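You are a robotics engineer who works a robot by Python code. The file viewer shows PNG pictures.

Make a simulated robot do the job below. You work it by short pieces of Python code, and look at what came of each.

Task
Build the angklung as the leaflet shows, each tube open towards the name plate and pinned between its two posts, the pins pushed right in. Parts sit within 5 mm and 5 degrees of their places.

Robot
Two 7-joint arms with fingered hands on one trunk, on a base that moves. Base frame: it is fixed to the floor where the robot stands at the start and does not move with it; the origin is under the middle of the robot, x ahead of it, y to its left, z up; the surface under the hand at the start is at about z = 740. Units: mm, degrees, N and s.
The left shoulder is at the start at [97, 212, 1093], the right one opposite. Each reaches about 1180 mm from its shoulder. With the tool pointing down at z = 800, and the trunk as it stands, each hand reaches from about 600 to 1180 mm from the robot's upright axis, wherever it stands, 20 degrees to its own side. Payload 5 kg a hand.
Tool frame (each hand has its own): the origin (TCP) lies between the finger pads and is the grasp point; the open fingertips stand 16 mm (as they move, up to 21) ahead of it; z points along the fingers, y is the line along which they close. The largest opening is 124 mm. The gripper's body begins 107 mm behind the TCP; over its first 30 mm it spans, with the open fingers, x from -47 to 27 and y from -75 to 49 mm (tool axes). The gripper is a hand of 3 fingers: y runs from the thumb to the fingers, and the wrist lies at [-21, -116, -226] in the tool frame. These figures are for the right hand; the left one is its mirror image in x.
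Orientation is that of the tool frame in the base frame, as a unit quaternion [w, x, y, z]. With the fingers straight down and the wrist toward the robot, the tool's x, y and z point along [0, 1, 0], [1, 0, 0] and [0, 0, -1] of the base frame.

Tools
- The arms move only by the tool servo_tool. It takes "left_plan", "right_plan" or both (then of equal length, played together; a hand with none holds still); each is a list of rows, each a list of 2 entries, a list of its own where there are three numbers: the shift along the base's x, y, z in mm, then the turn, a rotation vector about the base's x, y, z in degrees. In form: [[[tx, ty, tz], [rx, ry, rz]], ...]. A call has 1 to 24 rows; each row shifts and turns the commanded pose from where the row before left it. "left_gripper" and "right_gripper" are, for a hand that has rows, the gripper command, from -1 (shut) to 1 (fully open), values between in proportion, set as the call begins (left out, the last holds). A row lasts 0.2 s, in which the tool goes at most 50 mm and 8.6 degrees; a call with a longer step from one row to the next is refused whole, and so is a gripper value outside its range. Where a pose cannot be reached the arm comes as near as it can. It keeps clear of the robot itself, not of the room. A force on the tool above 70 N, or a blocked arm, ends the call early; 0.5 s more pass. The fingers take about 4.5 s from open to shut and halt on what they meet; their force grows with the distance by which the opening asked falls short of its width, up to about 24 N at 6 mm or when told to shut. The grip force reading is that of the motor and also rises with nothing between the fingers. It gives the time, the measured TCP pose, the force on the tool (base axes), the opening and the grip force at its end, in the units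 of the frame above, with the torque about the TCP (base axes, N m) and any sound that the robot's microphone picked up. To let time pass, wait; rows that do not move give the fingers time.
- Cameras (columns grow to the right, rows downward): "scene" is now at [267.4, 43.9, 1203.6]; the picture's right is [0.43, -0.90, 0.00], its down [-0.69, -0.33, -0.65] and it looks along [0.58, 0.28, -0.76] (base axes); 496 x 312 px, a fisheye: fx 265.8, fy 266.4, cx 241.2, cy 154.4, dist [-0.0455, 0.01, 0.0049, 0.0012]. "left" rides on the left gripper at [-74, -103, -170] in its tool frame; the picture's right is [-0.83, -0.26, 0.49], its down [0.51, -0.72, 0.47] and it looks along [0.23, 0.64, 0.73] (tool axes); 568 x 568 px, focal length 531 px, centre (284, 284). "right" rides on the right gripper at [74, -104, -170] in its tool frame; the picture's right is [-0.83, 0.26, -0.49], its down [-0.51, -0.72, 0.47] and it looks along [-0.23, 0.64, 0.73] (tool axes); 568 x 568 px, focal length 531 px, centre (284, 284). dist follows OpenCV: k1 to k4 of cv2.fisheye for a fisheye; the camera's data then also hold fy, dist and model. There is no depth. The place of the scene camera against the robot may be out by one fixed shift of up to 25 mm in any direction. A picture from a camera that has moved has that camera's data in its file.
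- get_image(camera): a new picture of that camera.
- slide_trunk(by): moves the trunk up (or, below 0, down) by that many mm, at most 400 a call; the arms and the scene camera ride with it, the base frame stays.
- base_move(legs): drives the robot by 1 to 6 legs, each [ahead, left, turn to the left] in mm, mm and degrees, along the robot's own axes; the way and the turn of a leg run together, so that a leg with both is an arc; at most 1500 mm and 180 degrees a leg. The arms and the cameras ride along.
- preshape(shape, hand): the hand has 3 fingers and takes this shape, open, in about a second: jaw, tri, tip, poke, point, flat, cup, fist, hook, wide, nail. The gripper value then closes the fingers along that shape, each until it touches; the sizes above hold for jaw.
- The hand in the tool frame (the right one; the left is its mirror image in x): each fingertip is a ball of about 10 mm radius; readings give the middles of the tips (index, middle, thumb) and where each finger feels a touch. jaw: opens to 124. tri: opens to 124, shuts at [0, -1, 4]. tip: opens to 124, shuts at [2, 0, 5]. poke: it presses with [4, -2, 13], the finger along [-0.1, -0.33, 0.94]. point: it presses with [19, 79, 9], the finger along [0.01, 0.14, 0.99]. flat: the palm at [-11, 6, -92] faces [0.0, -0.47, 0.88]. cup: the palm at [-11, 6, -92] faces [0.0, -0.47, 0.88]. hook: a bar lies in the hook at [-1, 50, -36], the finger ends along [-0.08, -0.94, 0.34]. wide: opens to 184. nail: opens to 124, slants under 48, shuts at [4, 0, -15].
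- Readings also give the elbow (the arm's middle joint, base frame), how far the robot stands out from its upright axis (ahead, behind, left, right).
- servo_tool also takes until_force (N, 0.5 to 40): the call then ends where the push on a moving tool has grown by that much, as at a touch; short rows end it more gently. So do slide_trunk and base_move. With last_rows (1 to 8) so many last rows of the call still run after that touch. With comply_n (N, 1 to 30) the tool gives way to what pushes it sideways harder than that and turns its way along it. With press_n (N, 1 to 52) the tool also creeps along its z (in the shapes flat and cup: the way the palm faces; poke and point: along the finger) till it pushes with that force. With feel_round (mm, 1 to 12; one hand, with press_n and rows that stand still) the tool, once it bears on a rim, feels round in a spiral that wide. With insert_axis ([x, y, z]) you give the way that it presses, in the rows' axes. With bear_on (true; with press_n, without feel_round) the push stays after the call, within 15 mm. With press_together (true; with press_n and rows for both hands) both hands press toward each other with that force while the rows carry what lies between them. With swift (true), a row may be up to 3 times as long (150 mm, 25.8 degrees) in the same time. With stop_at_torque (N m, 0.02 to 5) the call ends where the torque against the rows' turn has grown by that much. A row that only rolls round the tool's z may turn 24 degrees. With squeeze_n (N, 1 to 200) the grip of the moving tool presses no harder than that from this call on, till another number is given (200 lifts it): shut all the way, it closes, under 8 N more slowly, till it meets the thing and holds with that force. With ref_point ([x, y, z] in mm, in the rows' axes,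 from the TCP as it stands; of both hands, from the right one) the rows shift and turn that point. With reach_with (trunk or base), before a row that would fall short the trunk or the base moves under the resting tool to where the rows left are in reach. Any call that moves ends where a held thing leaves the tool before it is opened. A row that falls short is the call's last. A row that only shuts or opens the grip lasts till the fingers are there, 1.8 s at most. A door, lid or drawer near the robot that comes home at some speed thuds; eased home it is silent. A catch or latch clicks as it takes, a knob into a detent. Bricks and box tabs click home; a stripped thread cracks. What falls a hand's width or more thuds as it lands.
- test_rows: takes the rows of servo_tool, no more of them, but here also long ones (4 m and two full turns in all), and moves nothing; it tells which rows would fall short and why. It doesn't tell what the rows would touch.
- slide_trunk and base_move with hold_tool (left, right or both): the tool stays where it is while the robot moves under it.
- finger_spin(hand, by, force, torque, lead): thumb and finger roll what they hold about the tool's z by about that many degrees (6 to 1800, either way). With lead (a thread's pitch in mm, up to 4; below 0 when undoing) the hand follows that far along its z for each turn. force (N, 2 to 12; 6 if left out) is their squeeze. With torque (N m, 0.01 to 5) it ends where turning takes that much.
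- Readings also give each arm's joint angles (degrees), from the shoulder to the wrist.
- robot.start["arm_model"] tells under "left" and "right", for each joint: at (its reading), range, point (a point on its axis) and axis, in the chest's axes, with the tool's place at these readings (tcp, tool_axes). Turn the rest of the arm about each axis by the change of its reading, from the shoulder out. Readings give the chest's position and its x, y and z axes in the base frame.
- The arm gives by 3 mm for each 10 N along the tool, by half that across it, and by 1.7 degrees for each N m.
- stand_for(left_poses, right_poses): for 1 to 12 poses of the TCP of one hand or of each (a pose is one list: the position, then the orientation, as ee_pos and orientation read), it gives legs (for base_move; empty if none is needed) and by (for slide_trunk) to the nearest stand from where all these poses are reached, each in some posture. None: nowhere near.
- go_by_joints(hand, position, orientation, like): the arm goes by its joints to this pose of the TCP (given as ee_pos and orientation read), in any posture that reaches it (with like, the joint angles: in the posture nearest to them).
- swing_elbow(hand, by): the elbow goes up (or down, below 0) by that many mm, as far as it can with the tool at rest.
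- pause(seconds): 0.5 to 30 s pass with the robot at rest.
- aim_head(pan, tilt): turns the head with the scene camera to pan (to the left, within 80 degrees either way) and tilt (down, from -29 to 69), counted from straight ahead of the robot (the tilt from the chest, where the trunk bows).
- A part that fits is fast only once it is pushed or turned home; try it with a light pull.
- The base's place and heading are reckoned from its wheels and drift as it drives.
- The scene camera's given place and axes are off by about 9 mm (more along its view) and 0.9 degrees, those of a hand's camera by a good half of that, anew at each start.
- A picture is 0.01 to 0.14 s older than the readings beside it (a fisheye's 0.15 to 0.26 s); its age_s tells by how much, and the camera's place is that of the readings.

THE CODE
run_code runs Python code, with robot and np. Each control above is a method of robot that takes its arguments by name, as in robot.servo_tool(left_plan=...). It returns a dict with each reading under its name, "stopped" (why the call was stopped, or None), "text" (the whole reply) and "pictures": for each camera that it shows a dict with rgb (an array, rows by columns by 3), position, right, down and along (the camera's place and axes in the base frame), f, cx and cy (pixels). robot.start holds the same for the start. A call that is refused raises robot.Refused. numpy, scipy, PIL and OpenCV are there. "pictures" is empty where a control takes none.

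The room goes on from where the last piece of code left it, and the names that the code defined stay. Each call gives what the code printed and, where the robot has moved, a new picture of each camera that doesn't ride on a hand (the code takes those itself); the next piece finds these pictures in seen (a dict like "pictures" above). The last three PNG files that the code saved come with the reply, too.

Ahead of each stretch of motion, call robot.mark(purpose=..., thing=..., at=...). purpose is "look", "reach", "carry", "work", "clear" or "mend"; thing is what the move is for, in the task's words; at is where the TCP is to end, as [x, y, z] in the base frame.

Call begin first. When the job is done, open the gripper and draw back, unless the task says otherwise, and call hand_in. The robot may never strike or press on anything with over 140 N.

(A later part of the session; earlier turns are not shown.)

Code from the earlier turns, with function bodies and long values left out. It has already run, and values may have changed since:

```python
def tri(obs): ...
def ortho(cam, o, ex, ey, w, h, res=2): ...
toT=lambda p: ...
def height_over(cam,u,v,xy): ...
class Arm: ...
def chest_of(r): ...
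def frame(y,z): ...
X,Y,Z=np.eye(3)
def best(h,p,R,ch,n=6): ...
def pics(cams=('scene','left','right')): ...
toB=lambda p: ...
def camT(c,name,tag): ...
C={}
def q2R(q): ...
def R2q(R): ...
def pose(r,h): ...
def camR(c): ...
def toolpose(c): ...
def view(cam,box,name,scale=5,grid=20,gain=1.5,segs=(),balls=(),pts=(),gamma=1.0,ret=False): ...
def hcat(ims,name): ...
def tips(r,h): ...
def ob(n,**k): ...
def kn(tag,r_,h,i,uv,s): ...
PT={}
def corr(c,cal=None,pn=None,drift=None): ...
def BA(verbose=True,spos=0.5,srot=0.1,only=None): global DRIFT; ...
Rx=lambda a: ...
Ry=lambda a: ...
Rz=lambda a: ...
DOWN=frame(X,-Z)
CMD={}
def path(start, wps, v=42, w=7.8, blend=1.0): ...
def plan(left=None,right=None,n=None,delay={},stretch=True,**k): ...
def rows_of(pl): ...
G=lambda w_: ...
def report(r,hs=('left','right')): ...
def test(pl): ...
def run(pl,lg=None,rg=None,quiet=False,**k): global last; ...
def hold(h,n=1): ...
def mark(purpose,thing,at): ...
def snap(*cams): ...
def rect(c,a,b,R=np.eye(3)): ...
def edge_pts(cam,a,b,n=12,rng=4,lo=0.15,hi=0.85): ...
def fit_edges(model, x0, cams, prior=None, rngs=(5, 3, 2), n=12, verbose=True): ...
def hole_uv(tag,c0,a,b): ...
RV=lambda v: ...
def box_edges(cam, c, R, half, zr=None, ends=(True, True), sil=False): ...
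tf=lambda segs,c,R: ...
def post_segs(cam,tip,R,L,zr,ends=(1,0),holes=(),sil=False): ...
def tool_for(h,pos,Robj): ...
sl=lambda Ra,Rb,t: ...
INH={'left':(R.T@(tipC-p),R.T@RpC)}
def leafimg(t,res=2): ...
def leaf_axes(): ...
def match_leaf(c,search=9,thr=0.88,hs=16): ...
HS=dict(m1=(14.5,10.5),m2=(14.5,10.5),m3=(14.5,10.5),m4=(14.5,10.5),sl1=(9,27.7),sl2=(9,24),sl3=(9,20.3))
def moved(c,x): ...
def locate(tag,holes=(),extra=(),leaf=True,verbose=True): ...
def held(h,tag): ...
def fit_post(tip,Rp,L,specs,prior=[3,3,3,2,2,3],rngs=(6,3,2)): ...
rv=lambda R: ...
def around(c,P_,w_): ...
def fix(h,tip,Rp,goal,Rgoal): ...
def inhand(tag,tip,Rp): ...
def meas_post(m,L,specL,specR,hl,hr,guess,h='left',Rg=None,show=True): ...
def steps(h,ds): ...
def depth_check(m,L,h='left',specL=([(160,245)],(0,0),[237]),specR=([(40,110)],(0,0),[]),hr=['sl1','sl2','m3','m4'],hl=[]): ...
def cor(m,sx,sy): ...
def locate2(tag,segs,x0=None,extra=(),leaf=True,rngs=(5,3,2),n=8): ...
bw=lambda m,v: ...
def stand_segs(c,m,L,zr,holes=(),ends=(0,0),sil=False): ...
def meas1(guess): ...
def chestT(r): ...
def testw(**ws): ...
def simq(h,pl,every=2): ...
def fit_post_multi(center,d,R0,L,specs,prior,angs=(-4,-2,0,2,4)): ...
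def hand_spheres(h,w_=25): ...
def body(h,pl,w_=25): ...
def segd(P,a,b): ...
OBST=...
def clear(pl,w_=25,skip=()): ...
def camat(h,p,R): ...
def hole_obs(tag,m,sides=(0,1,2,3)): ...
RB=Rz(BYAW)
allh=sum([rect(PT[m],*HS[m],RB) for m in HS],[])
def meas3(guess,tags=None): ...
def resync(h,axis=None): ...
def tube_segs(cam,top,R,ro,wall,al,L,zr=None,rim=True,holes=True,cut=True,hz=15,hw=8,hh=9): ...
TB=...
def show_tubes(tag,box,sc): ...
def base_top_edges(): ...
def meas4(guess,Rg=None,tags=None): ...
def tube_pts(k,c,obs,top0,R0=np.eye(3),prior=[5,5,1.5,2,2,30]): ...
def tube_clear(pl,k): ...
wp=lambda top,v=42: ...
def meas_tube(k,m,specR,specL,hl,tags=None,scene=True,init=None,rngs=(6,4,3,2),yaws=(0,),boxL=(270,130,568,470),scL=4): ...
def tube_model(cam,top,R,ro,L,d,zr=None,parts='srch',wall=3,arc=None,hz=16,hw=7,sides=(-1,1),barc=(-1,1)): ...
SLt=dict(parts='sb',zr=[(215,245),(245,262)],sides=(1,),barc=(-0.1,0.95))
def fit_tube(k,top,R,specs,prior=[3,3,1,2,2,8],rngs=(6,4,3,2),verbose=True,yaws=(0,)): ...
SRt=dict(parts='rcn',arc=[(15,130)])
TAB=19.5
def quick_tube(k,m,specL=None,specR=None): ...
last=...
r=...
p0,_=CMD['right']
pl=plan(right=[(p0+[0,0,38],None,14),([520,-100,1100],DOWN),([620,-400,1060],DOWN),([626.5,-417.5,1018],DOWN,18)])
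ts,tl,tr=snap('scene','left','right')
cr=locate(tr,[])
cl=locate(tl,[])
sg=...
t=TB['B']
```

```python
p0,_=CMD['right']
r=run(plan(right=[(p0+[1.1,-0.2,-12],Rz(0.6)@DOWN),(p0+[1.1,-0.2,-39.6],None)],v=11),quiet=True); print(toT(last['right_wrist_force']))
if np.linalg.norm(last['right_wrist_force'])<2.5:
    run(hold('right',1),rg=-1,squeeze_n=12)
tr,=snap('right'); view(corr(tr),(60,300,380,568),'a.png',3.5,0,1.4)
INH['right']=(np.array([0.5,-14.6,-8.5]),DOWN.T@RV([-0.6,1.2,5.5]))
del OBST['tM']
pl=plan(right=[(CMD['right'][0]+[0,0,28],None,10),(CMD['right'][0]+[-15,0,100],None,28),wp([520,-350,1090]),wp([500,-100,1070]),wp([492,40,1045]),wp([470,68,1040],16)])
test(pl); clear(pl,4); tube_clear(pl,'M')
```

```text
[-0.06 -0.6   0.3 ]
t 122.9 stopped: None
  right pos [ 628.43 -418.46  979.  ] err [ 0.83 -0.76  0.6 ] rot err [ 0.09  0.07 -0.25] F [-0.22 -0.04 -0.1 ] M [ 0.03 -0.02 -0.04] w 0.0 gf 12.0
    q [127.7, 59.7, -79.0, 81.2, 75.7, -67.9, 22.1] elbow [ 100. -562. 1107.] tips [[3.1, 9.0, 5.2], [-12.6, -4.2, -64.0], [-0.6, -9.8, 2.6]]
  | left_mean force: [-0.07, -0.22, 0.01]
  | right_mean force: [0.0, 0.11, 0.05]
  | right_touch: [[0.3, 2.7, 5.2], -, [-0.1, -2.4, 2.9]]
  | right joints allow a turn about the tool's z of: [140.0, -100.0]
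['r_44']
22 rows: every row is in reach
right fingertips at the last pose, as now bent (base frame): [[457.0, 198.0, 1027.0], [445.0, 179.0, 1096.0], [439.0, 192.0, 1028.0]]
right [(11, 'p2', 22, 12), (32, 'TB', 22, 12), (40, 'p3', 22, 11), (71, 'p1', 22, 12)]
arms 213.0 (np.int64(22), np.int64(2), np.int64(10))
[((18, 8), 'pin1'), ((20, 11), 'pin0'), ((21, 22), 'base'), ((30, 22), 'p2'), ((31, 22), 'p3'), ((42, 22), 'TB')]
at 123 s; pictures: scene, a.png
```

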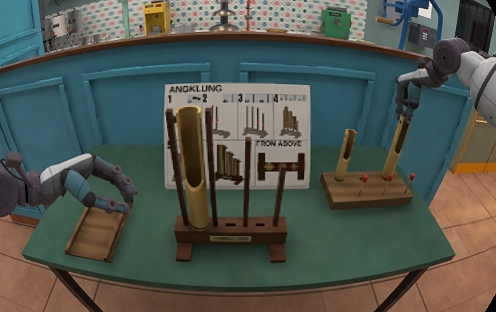

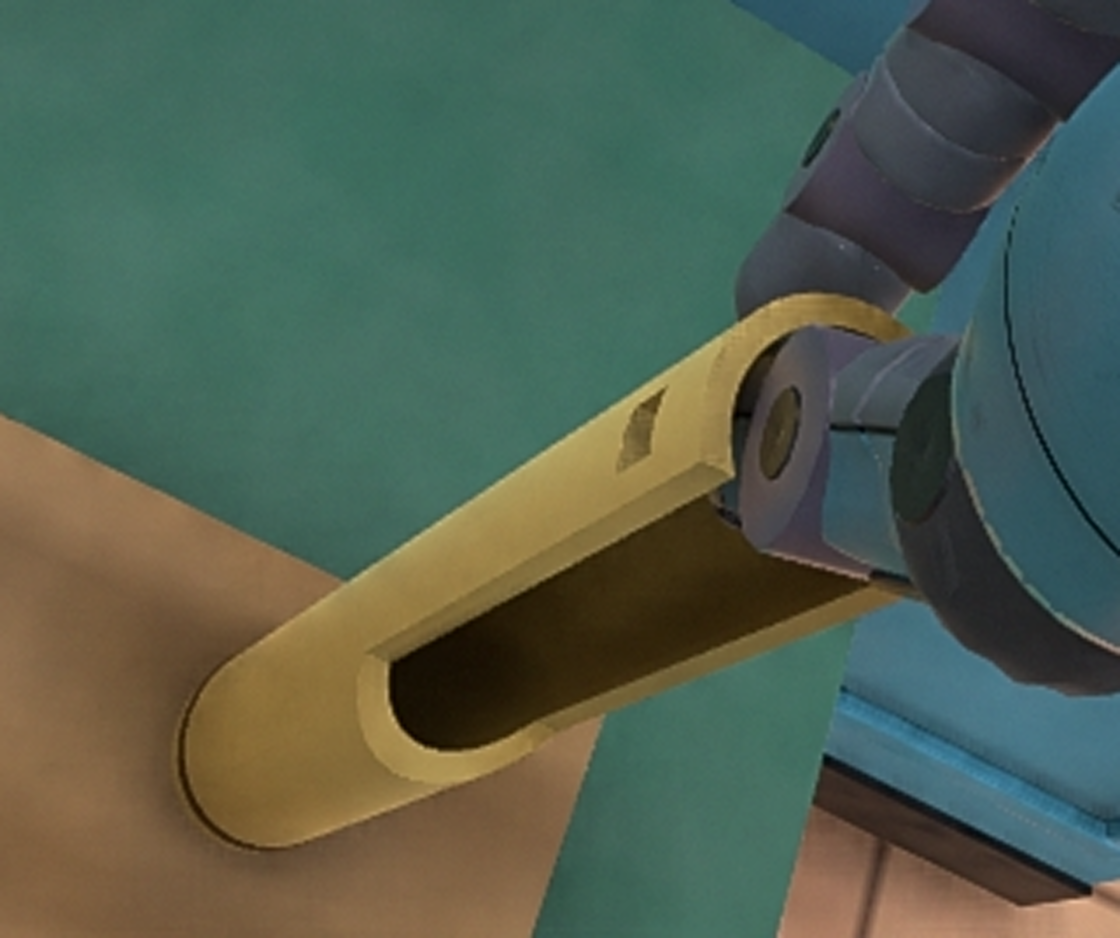

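```python
mark('carry','medium tube',PT['sl2']+[15,0,207])
pl=plan(right=[(CMD['right'][0]+[0,0,32],None,10),(CMD['right'][0]+[-15,0,100],None,28),wp([520,-350,1092]),wp([500,-100,1070]),wp([495,35,1047]),wp([478,66,1042],14)],blend=1.2)
print(len(pl['right'][0])); clear(pl,4); tube_clear(pl,'M'); run(pl)
top,Rt=meas_tube('M','sl2',dict(parts='rcns',arc=[(15,130)]),None,[],yaws=(-9,-6,-3,0,3,6),rngs=(6,4,3,2))
```

```text
24
right [(17, 'p2', 23, 12), (36, 'TB', 23, 12), (45, 'p3', 22, 11), (74, 'p1', 23, 12)]
arms 218.0 (np.int64(23), np.int64(2), np.int64(11))
[((17, 9), 'pin1'), ((20, 11), 'pin0'), ((28, 23), 'base'), ((37, 23), 'p3'), ((38, 23), 'p2'), ((47, 6), 'pin2')]
t 128.0 stopped: None
  right pos [ 492.94   66.28 1032.9 ] err [ 0.27  2.02 -0.89] rot err [ 0.27  0.25 -0.33] F [ 0.3   0.33 -0.9 ] M [-0.01 -0.02  0.04] w 1.0 gf 5.0
    q [135.0, 28.8, -81.2, 106.8, 64.1, -94.1, 80.2] elbow [ 257. -368. 1171.] tips [[3.2, 9.5, 4.9], [-12.1, -2.6, -70.5], [0.7, -10.0, 2.8]]
  | right_touch: [[2.0, 1.7, 5.2], -, [1.0, -2.8, 2.9]]
  | right joints allow a turn about the tool's z of: [130.0, -220.0]
['s_45', 'l_45', 'r_45']
l_45 leaf 23 pn [-0.47  0.3  -0.25  0.11  0.01  0.13] max px 3.273666723722158
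r_45 leaf 21 pn [-0.62 -1.01 -0.19 -0.03  0.08 -0.04] max px 0.2566867243758679
M score 2.58 top [ 476.22   66.41 1040.84] bottom [475.9   67.14 825.84] rot [0.2  0.09 0.88]
tab tip - slot [52.05 -0.81 11.49] top - slot [ 52.41  -1.6  245.98] in hand [  0.13 -15.48  -8.51] change [-0.21 -0.01 -1.14]
at 128 s; pictures: scene, a.png, b.png
```

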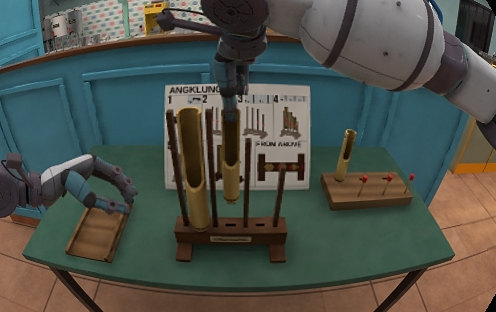

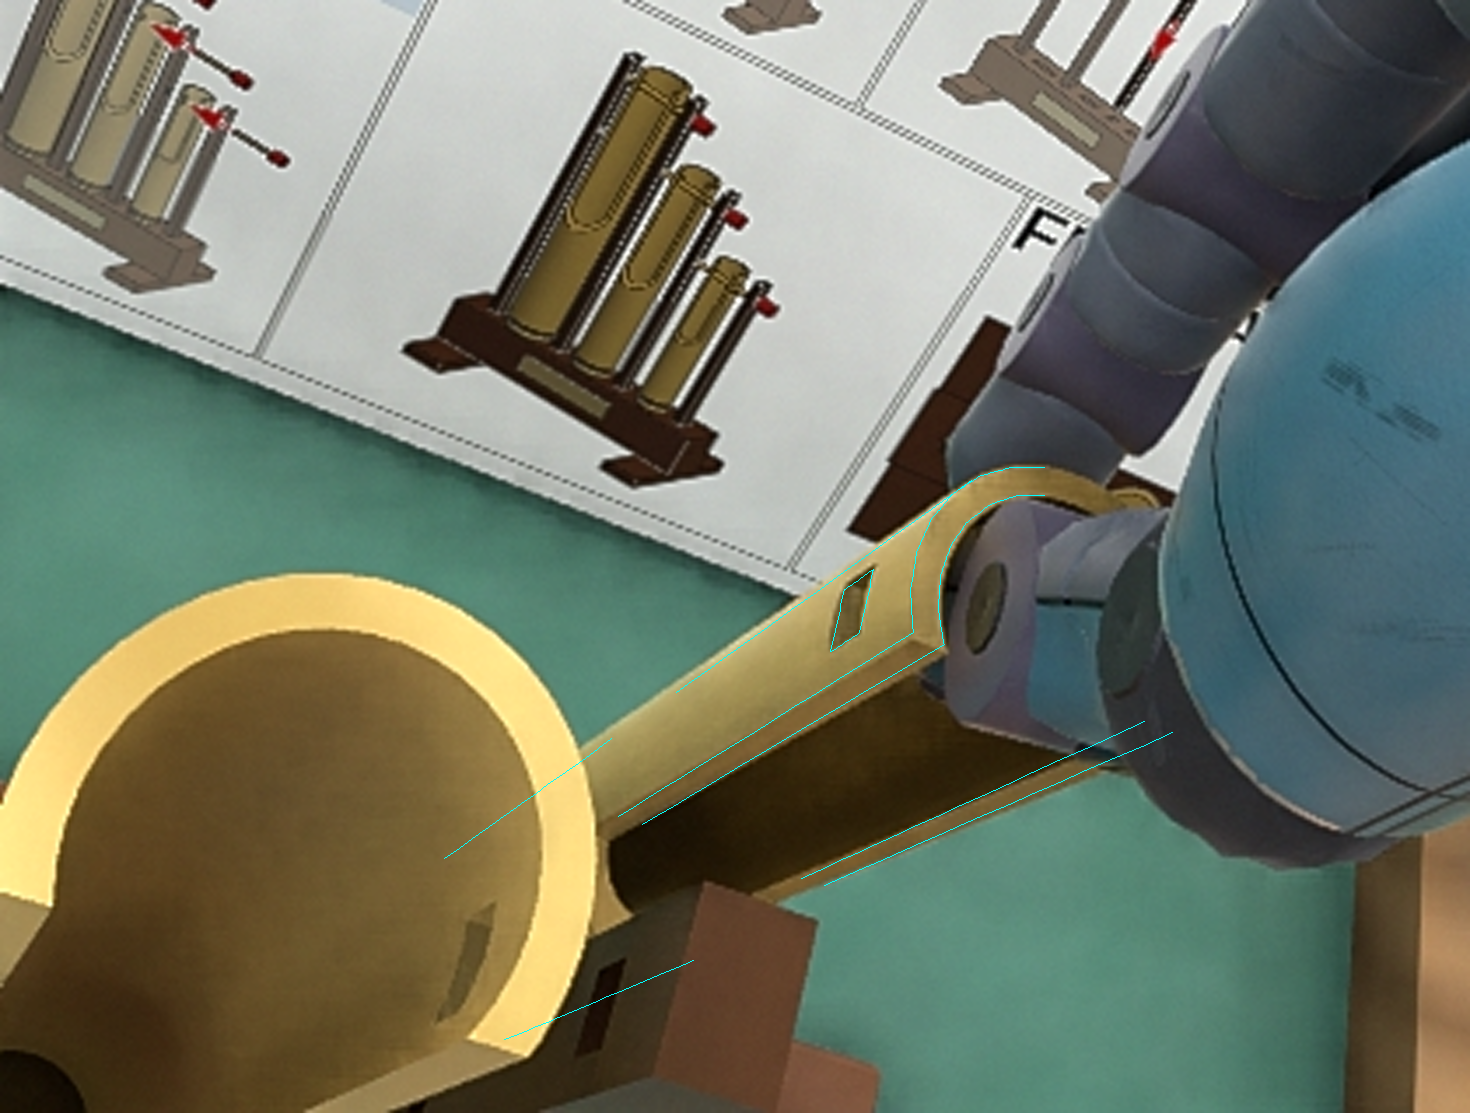

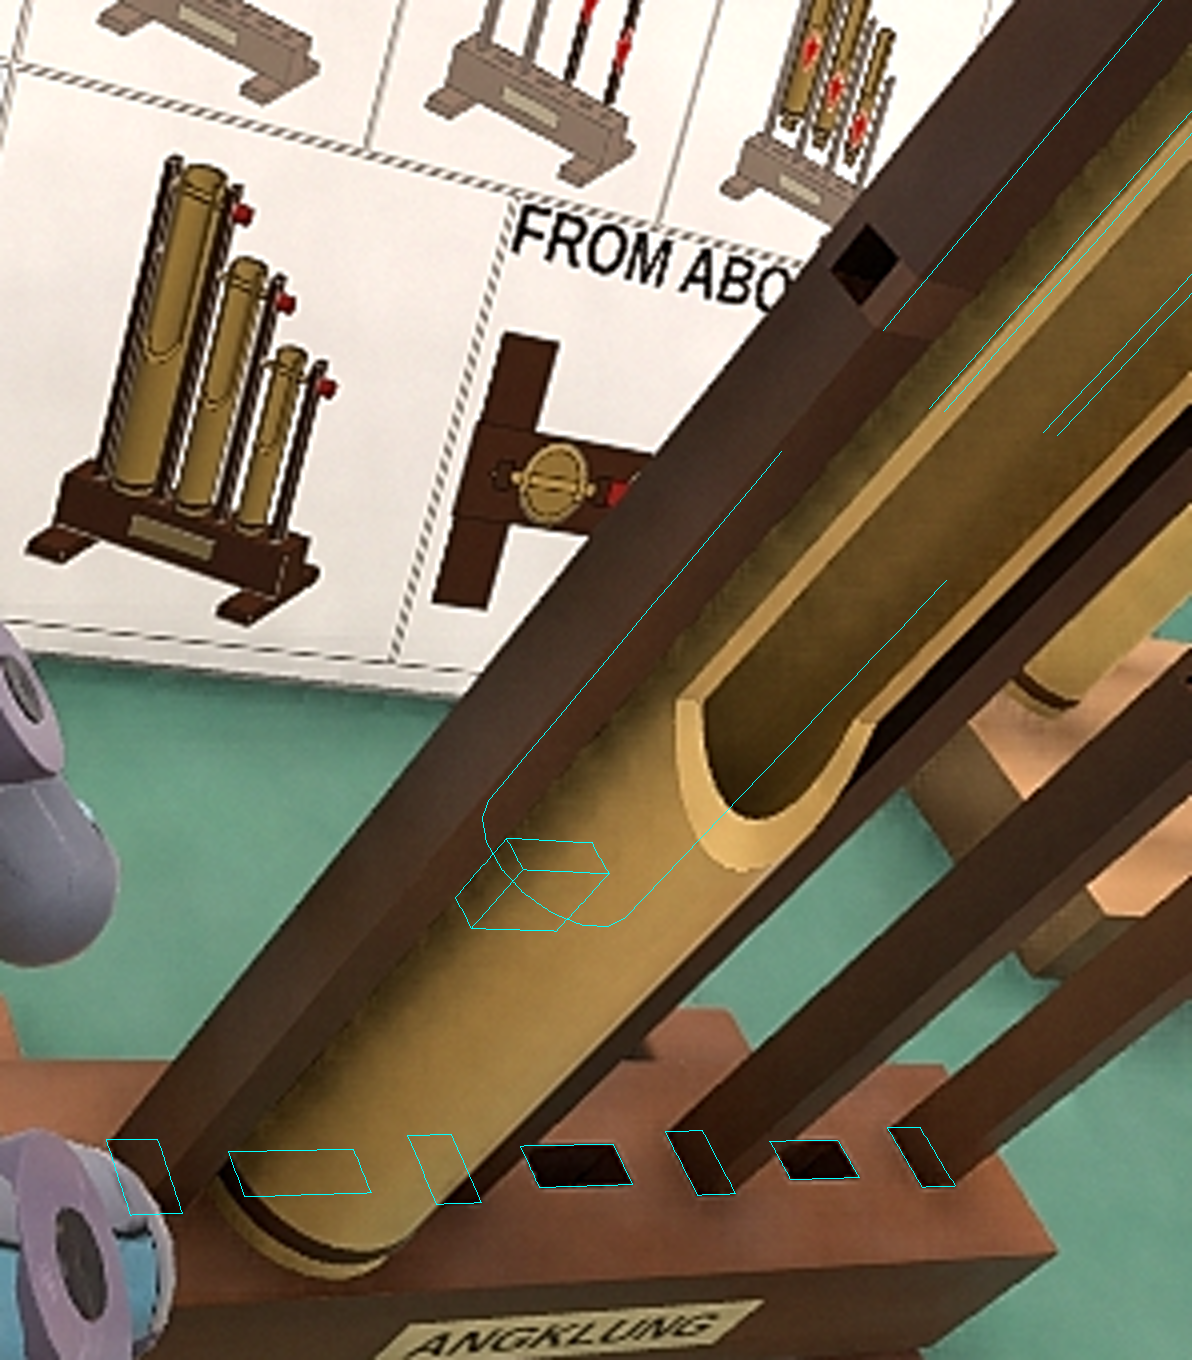

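```python
g=PT['sl2']+[0,0,215+19.5+3]
pl=plan(right=[fix('right',top,Rt,g+[28,0,7],RB)+(12,),fix('right',top,Rt,g,RB)+(8,)],blend=1.5); clear(pl,2)
run(pl)
SRt=dict(parts='rcn',arc=[(15,130)]); SLt=dict(parts='sb',zr=[(150,180),(180,207)],sides=(1,),barc=(0,0.95))
top,Rt=meas_tube('M','sl2',SRt,SLt,[],rngs=(3,2,2),boxL=(360,340,500,460),scL=10)
```

```text
right [(10, 'p2', 6, 11), (14, 'p3', 9, 1), (30, 'TB', 6, 11), (71, 'p1', 4, 12)]
arms 200.0 (np.int64(9), np.int64(0), np.int64(10))
t 130.3 stopped: None
  right pos [ 440.02   63.31 1023.4 ] err [-0.22 -2.28 -1.94] rot err [ 0.19  0.15 -0.27] F [-0.64 -0.44 -0.2 ] M [-0.   -0.01  0.03] w 1.1 gf 5.0
    q [135.4, 30.1, -81.2, 114.4, 64.8, -97.8, 86.6] elbow [ 251. -378. 1168.] tips [[3.2, 9.5, 4.9], [-12.1, -2.6, -70.5], [0.7, -10.0, 2.8]]
  | right_touch: [[1.6, 2.9, 4.9], -, [1.0, -2.0, 2.9]]
  | right joints allow a turn about the tool's z of: [110.0, -240.0]
['s_46', 'l_46', 'r_46']
l_46 leaf 23 pn [-0.5   0.36 -0.26  0.11  0.02  0.13] max px 3.259866331394733
r_46 leaf 21 pn [-0.16  0.15  0.05 -0.11  0.06  0.03] max px 0.22248042720713102
M score 2.15 top [ 424.97   65.37 1032.04] bottom [423.64  66.59 817.04] rot [ 0.33  0.36 -0.22]
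tab tip - slot [-0.29 -1.3   2.69] top - slot [  1.16  -2.64 237.18] in hand [  0.17 -15.58  -8.51] change [0.52 0.49 0.22]
at 130 s; pictures: scene, a.png, b.png
```

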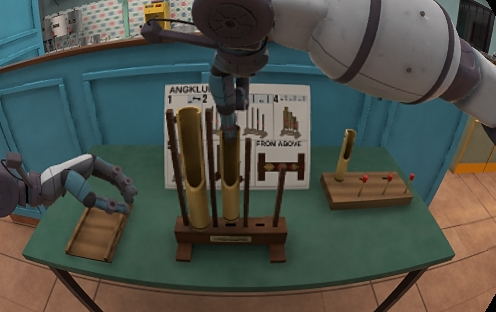

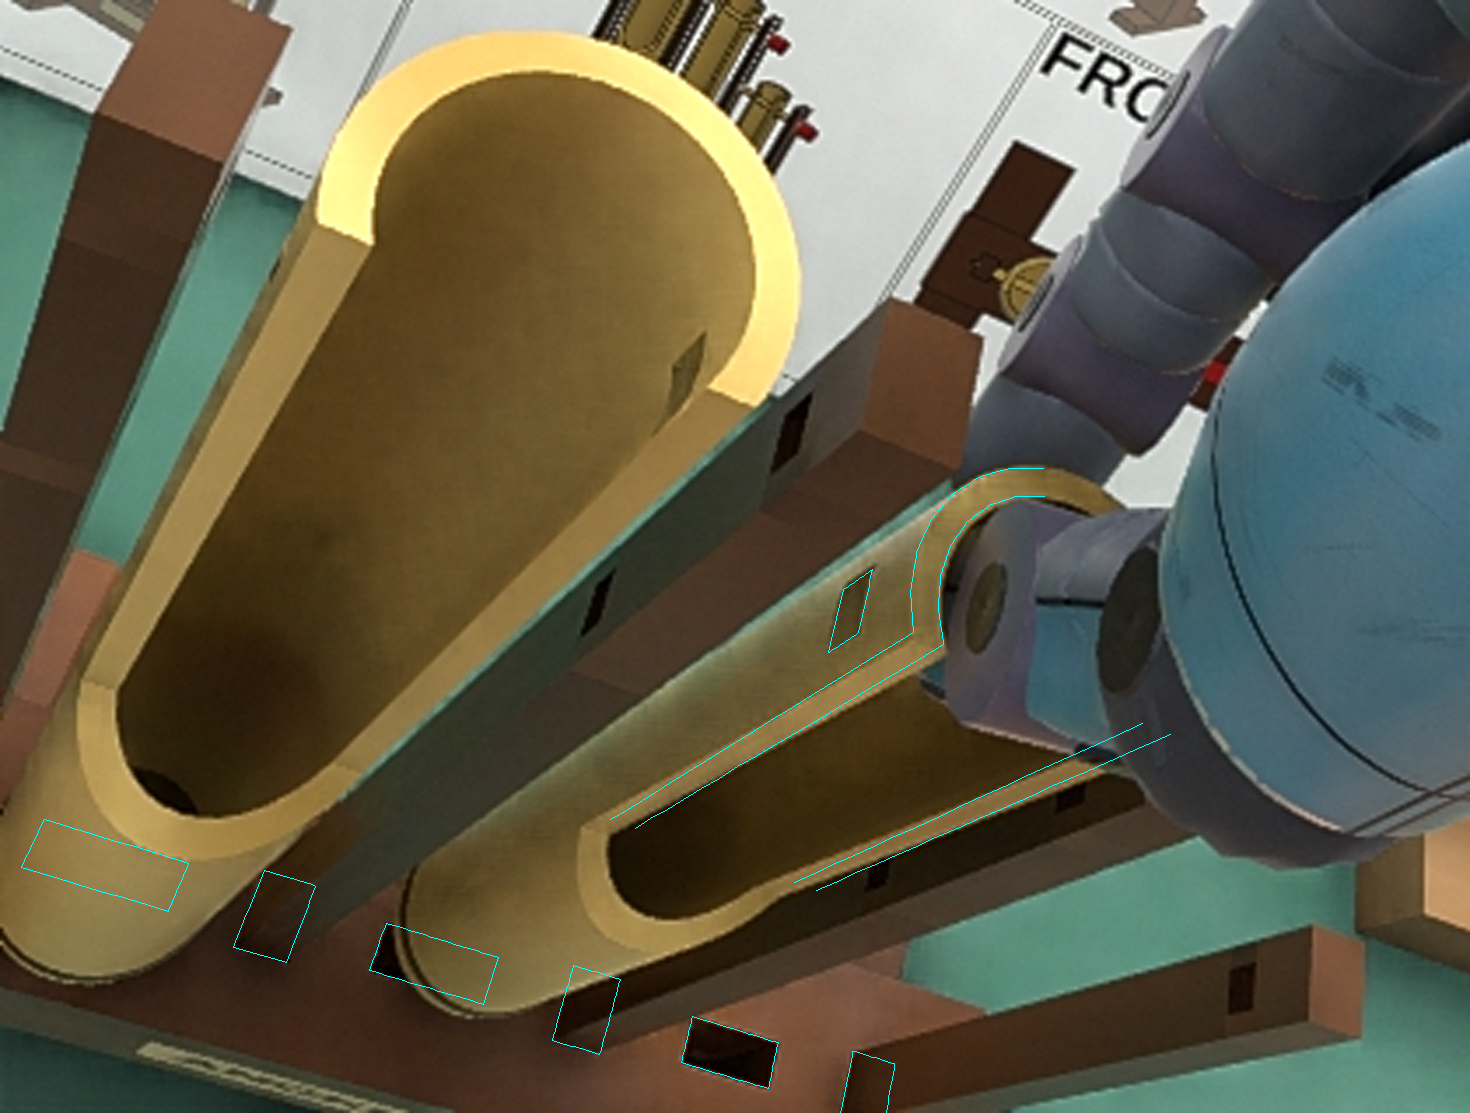

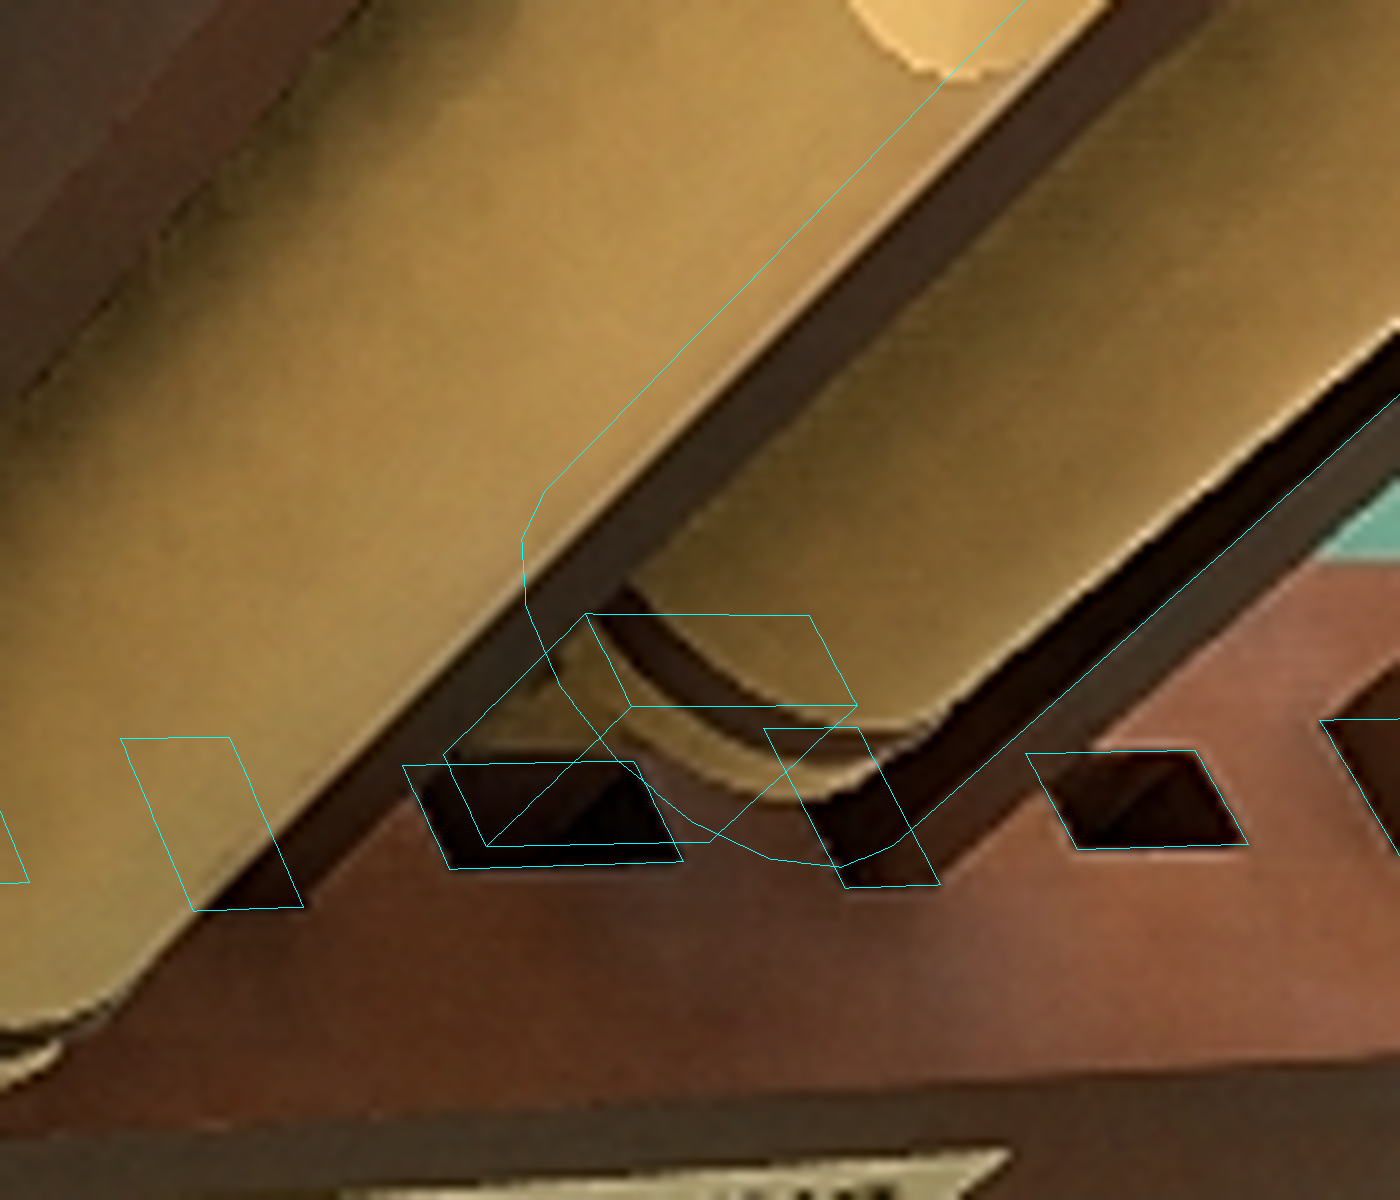

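```python
import inspect
ts,tl,tr=snap('scene','left','right')
print(ts,tl,tr)
view(C[tl],(0,0,568,568),'a.png',2,40,1.5)
view(C[tr],(0,0,568,568),'b.png',2,40,1.5)
view(C[ts],(0,0,496,312),'c.png',3,40,1.3)
```

```text
['s_47', 'l_47', 'r_47']
s_47 l_47 r_47
at 130 s; pictures: a.png, b.png, c.png
```

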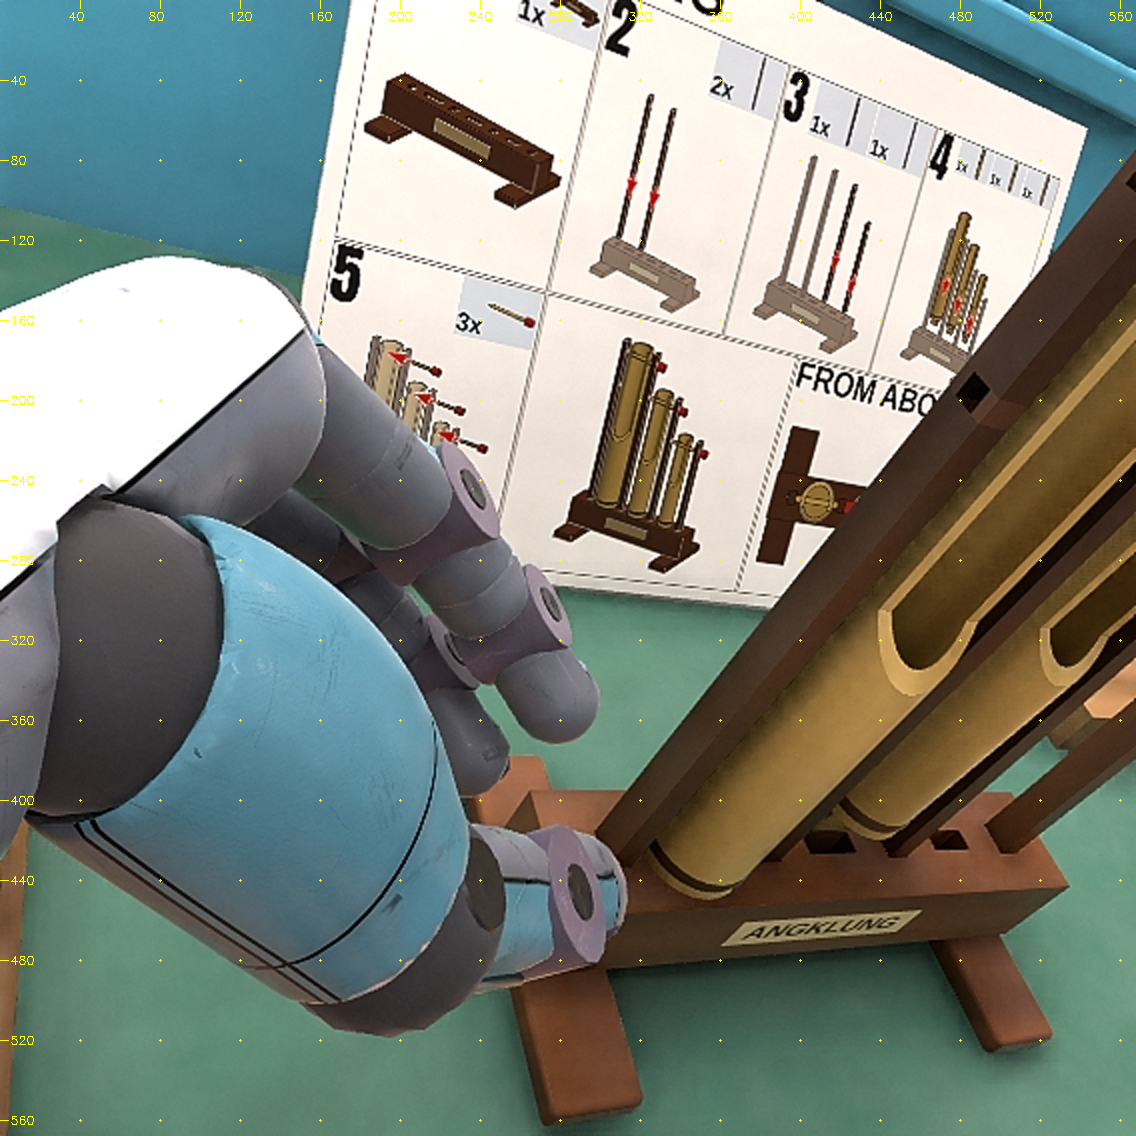

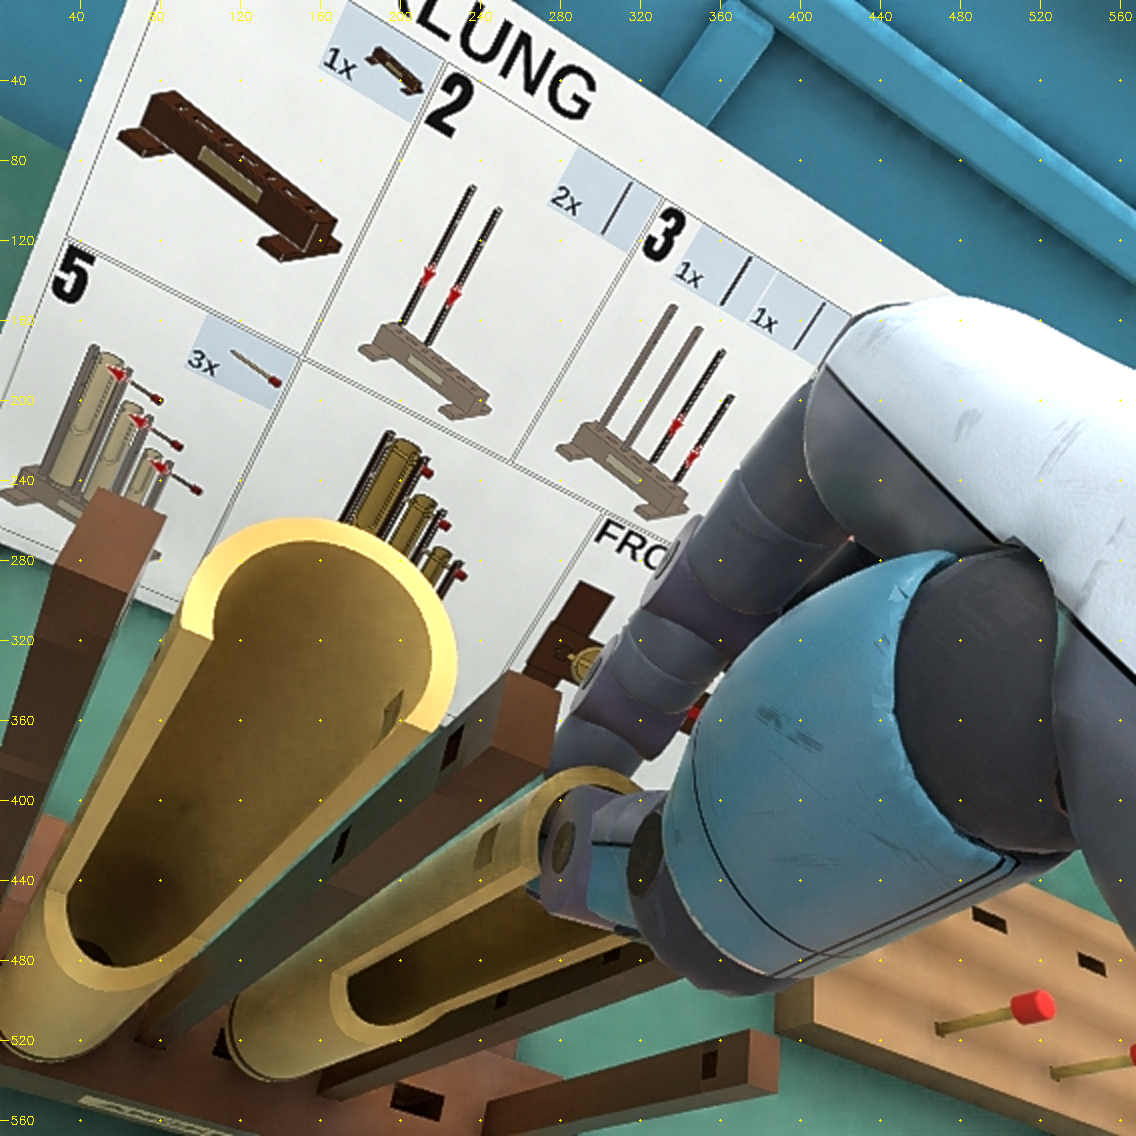

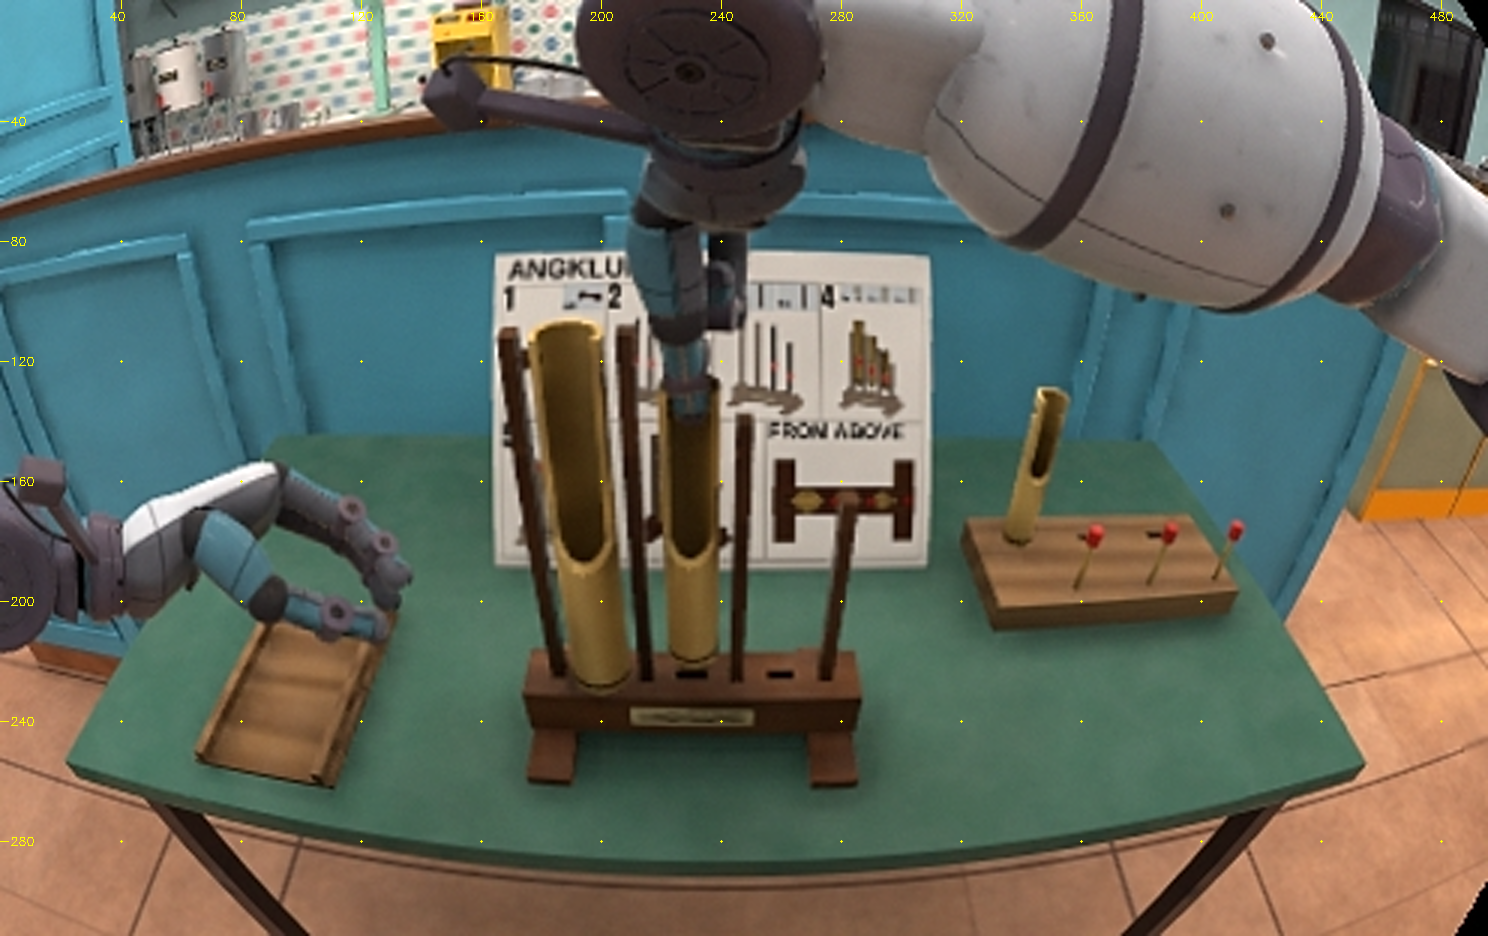

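```python
cl=locate(tl,[]); cr=locate(tr,[])
top,Rt=held('right',tr); print(top-PT['sl2'],rv(Rt@RB.T))
SR2=dict(parts='rcnb',arc=[(15,130)],barc=(-0.9,0.5))
SL2=dict(parts='sbcn',zr=[(150,180),(180,207)],sides=(1,),barc=(0,0.95))
for ini in ([0.5,-1.2,rv(Rt@RB.T)[2]],[0.5,-0.6,rv(Rt@RB.T)[2]]):
    t2,R2,sg=fit_tube('M',top,RV(ini)@RB,[(cr,SR2),(cl,SL2)],rngs=(3,2,2))
    print('tab',t2+R2@[0,0,-215-TAB]-PT['sl2'])
    if ini[1]<-1: best=(t2,R2,sg)
t2,R2,sg=best
tb=lambda c:tf(box_edges(c,t2+R2@[0,0,-215-TAB/2],R2,[4,HS['sl2'][1]/2-0.5,TAB/2])+[0,0,-215-TAB/2],t2,R2)
hcat([view(cl,(380,290,568,450),'',6,0,1.6,segs=list(sg[1])+allh+tb(cl),ret=True),view(cl,(380,290,568,450),'',6,0,1.6,ret=True)],'a.png')
view(cr,(60,350,360,568),'b.png',5,0,1.5,segs=list(sg[0])+allh)
```

```text
l_47 leaf 23 pn [-0.5   0.36 -0.25  0.11  0.02  0.13] max px 3.25935613149602
r_47 leaf 21 pn [-0.16  0.15  0.04 -0.11  0.06  0.03] max px 0.22218153339662194
[  1.16  -2.64 237.18] [ 0.33  0.36 -0.22]
M score 2.61 top [ 424.81   65.28 1032.03] bottom [429.34  65.14 817.08] rot [-0.04 -1.21  0.37]
tab [ 5.93 -2.88  2.73]
M score 2.62 top [ 424.81   65.28 1032.03] bottom [429.35  65.22 817.08] rot [-0.02 -1.21  0.4 ]
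tab [ 5.94 -2.8   2.73]
at 130 s; pictures: b.png
```

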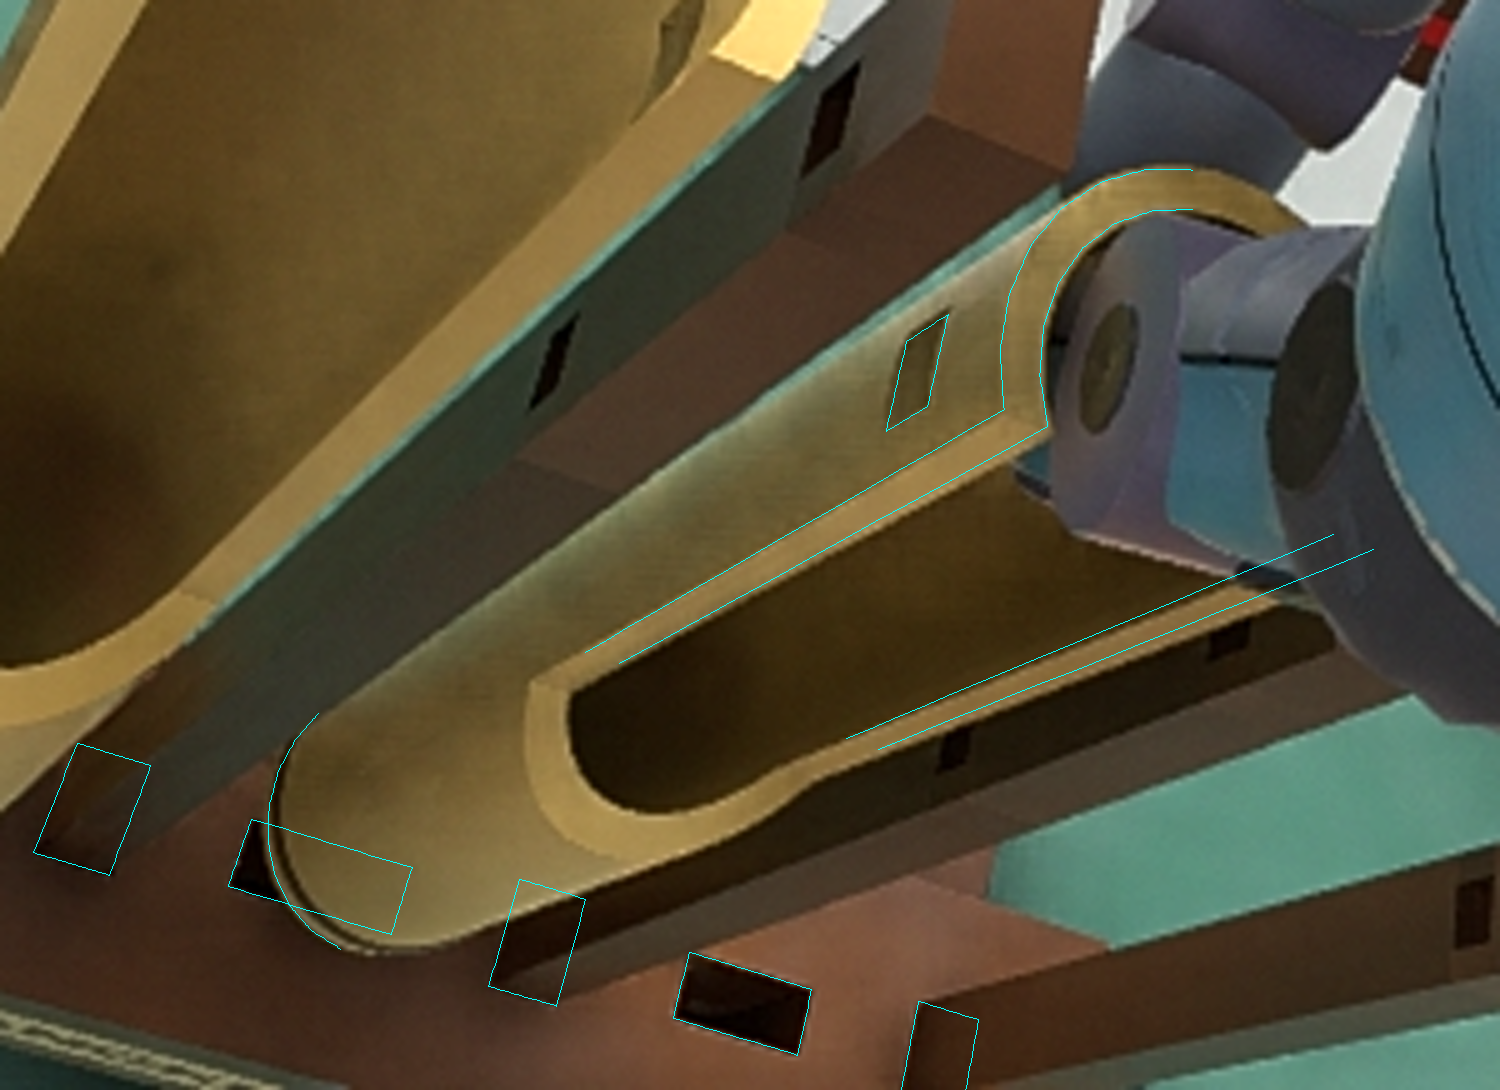

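```python
view(cl,(380,290,568,450),'a.png',8,0,1.6,segs=list(sg[1])+allh+list(tb(cl)))
view(cl,(380,360,480,450),'b.png',12,0,1.8)
print(HS)
```

```text
{'m1': (14.5, 10.5), 'm2': (14.5, 10.5), 'm3': (14.5, 10.5), 'm4': (14.5, 10.5), 'sl1': (9, 27.7), 'sl2': (9, 24), 'sl3': (9, 20.3)}
at 130 s; pictures: a.png, b.png
```

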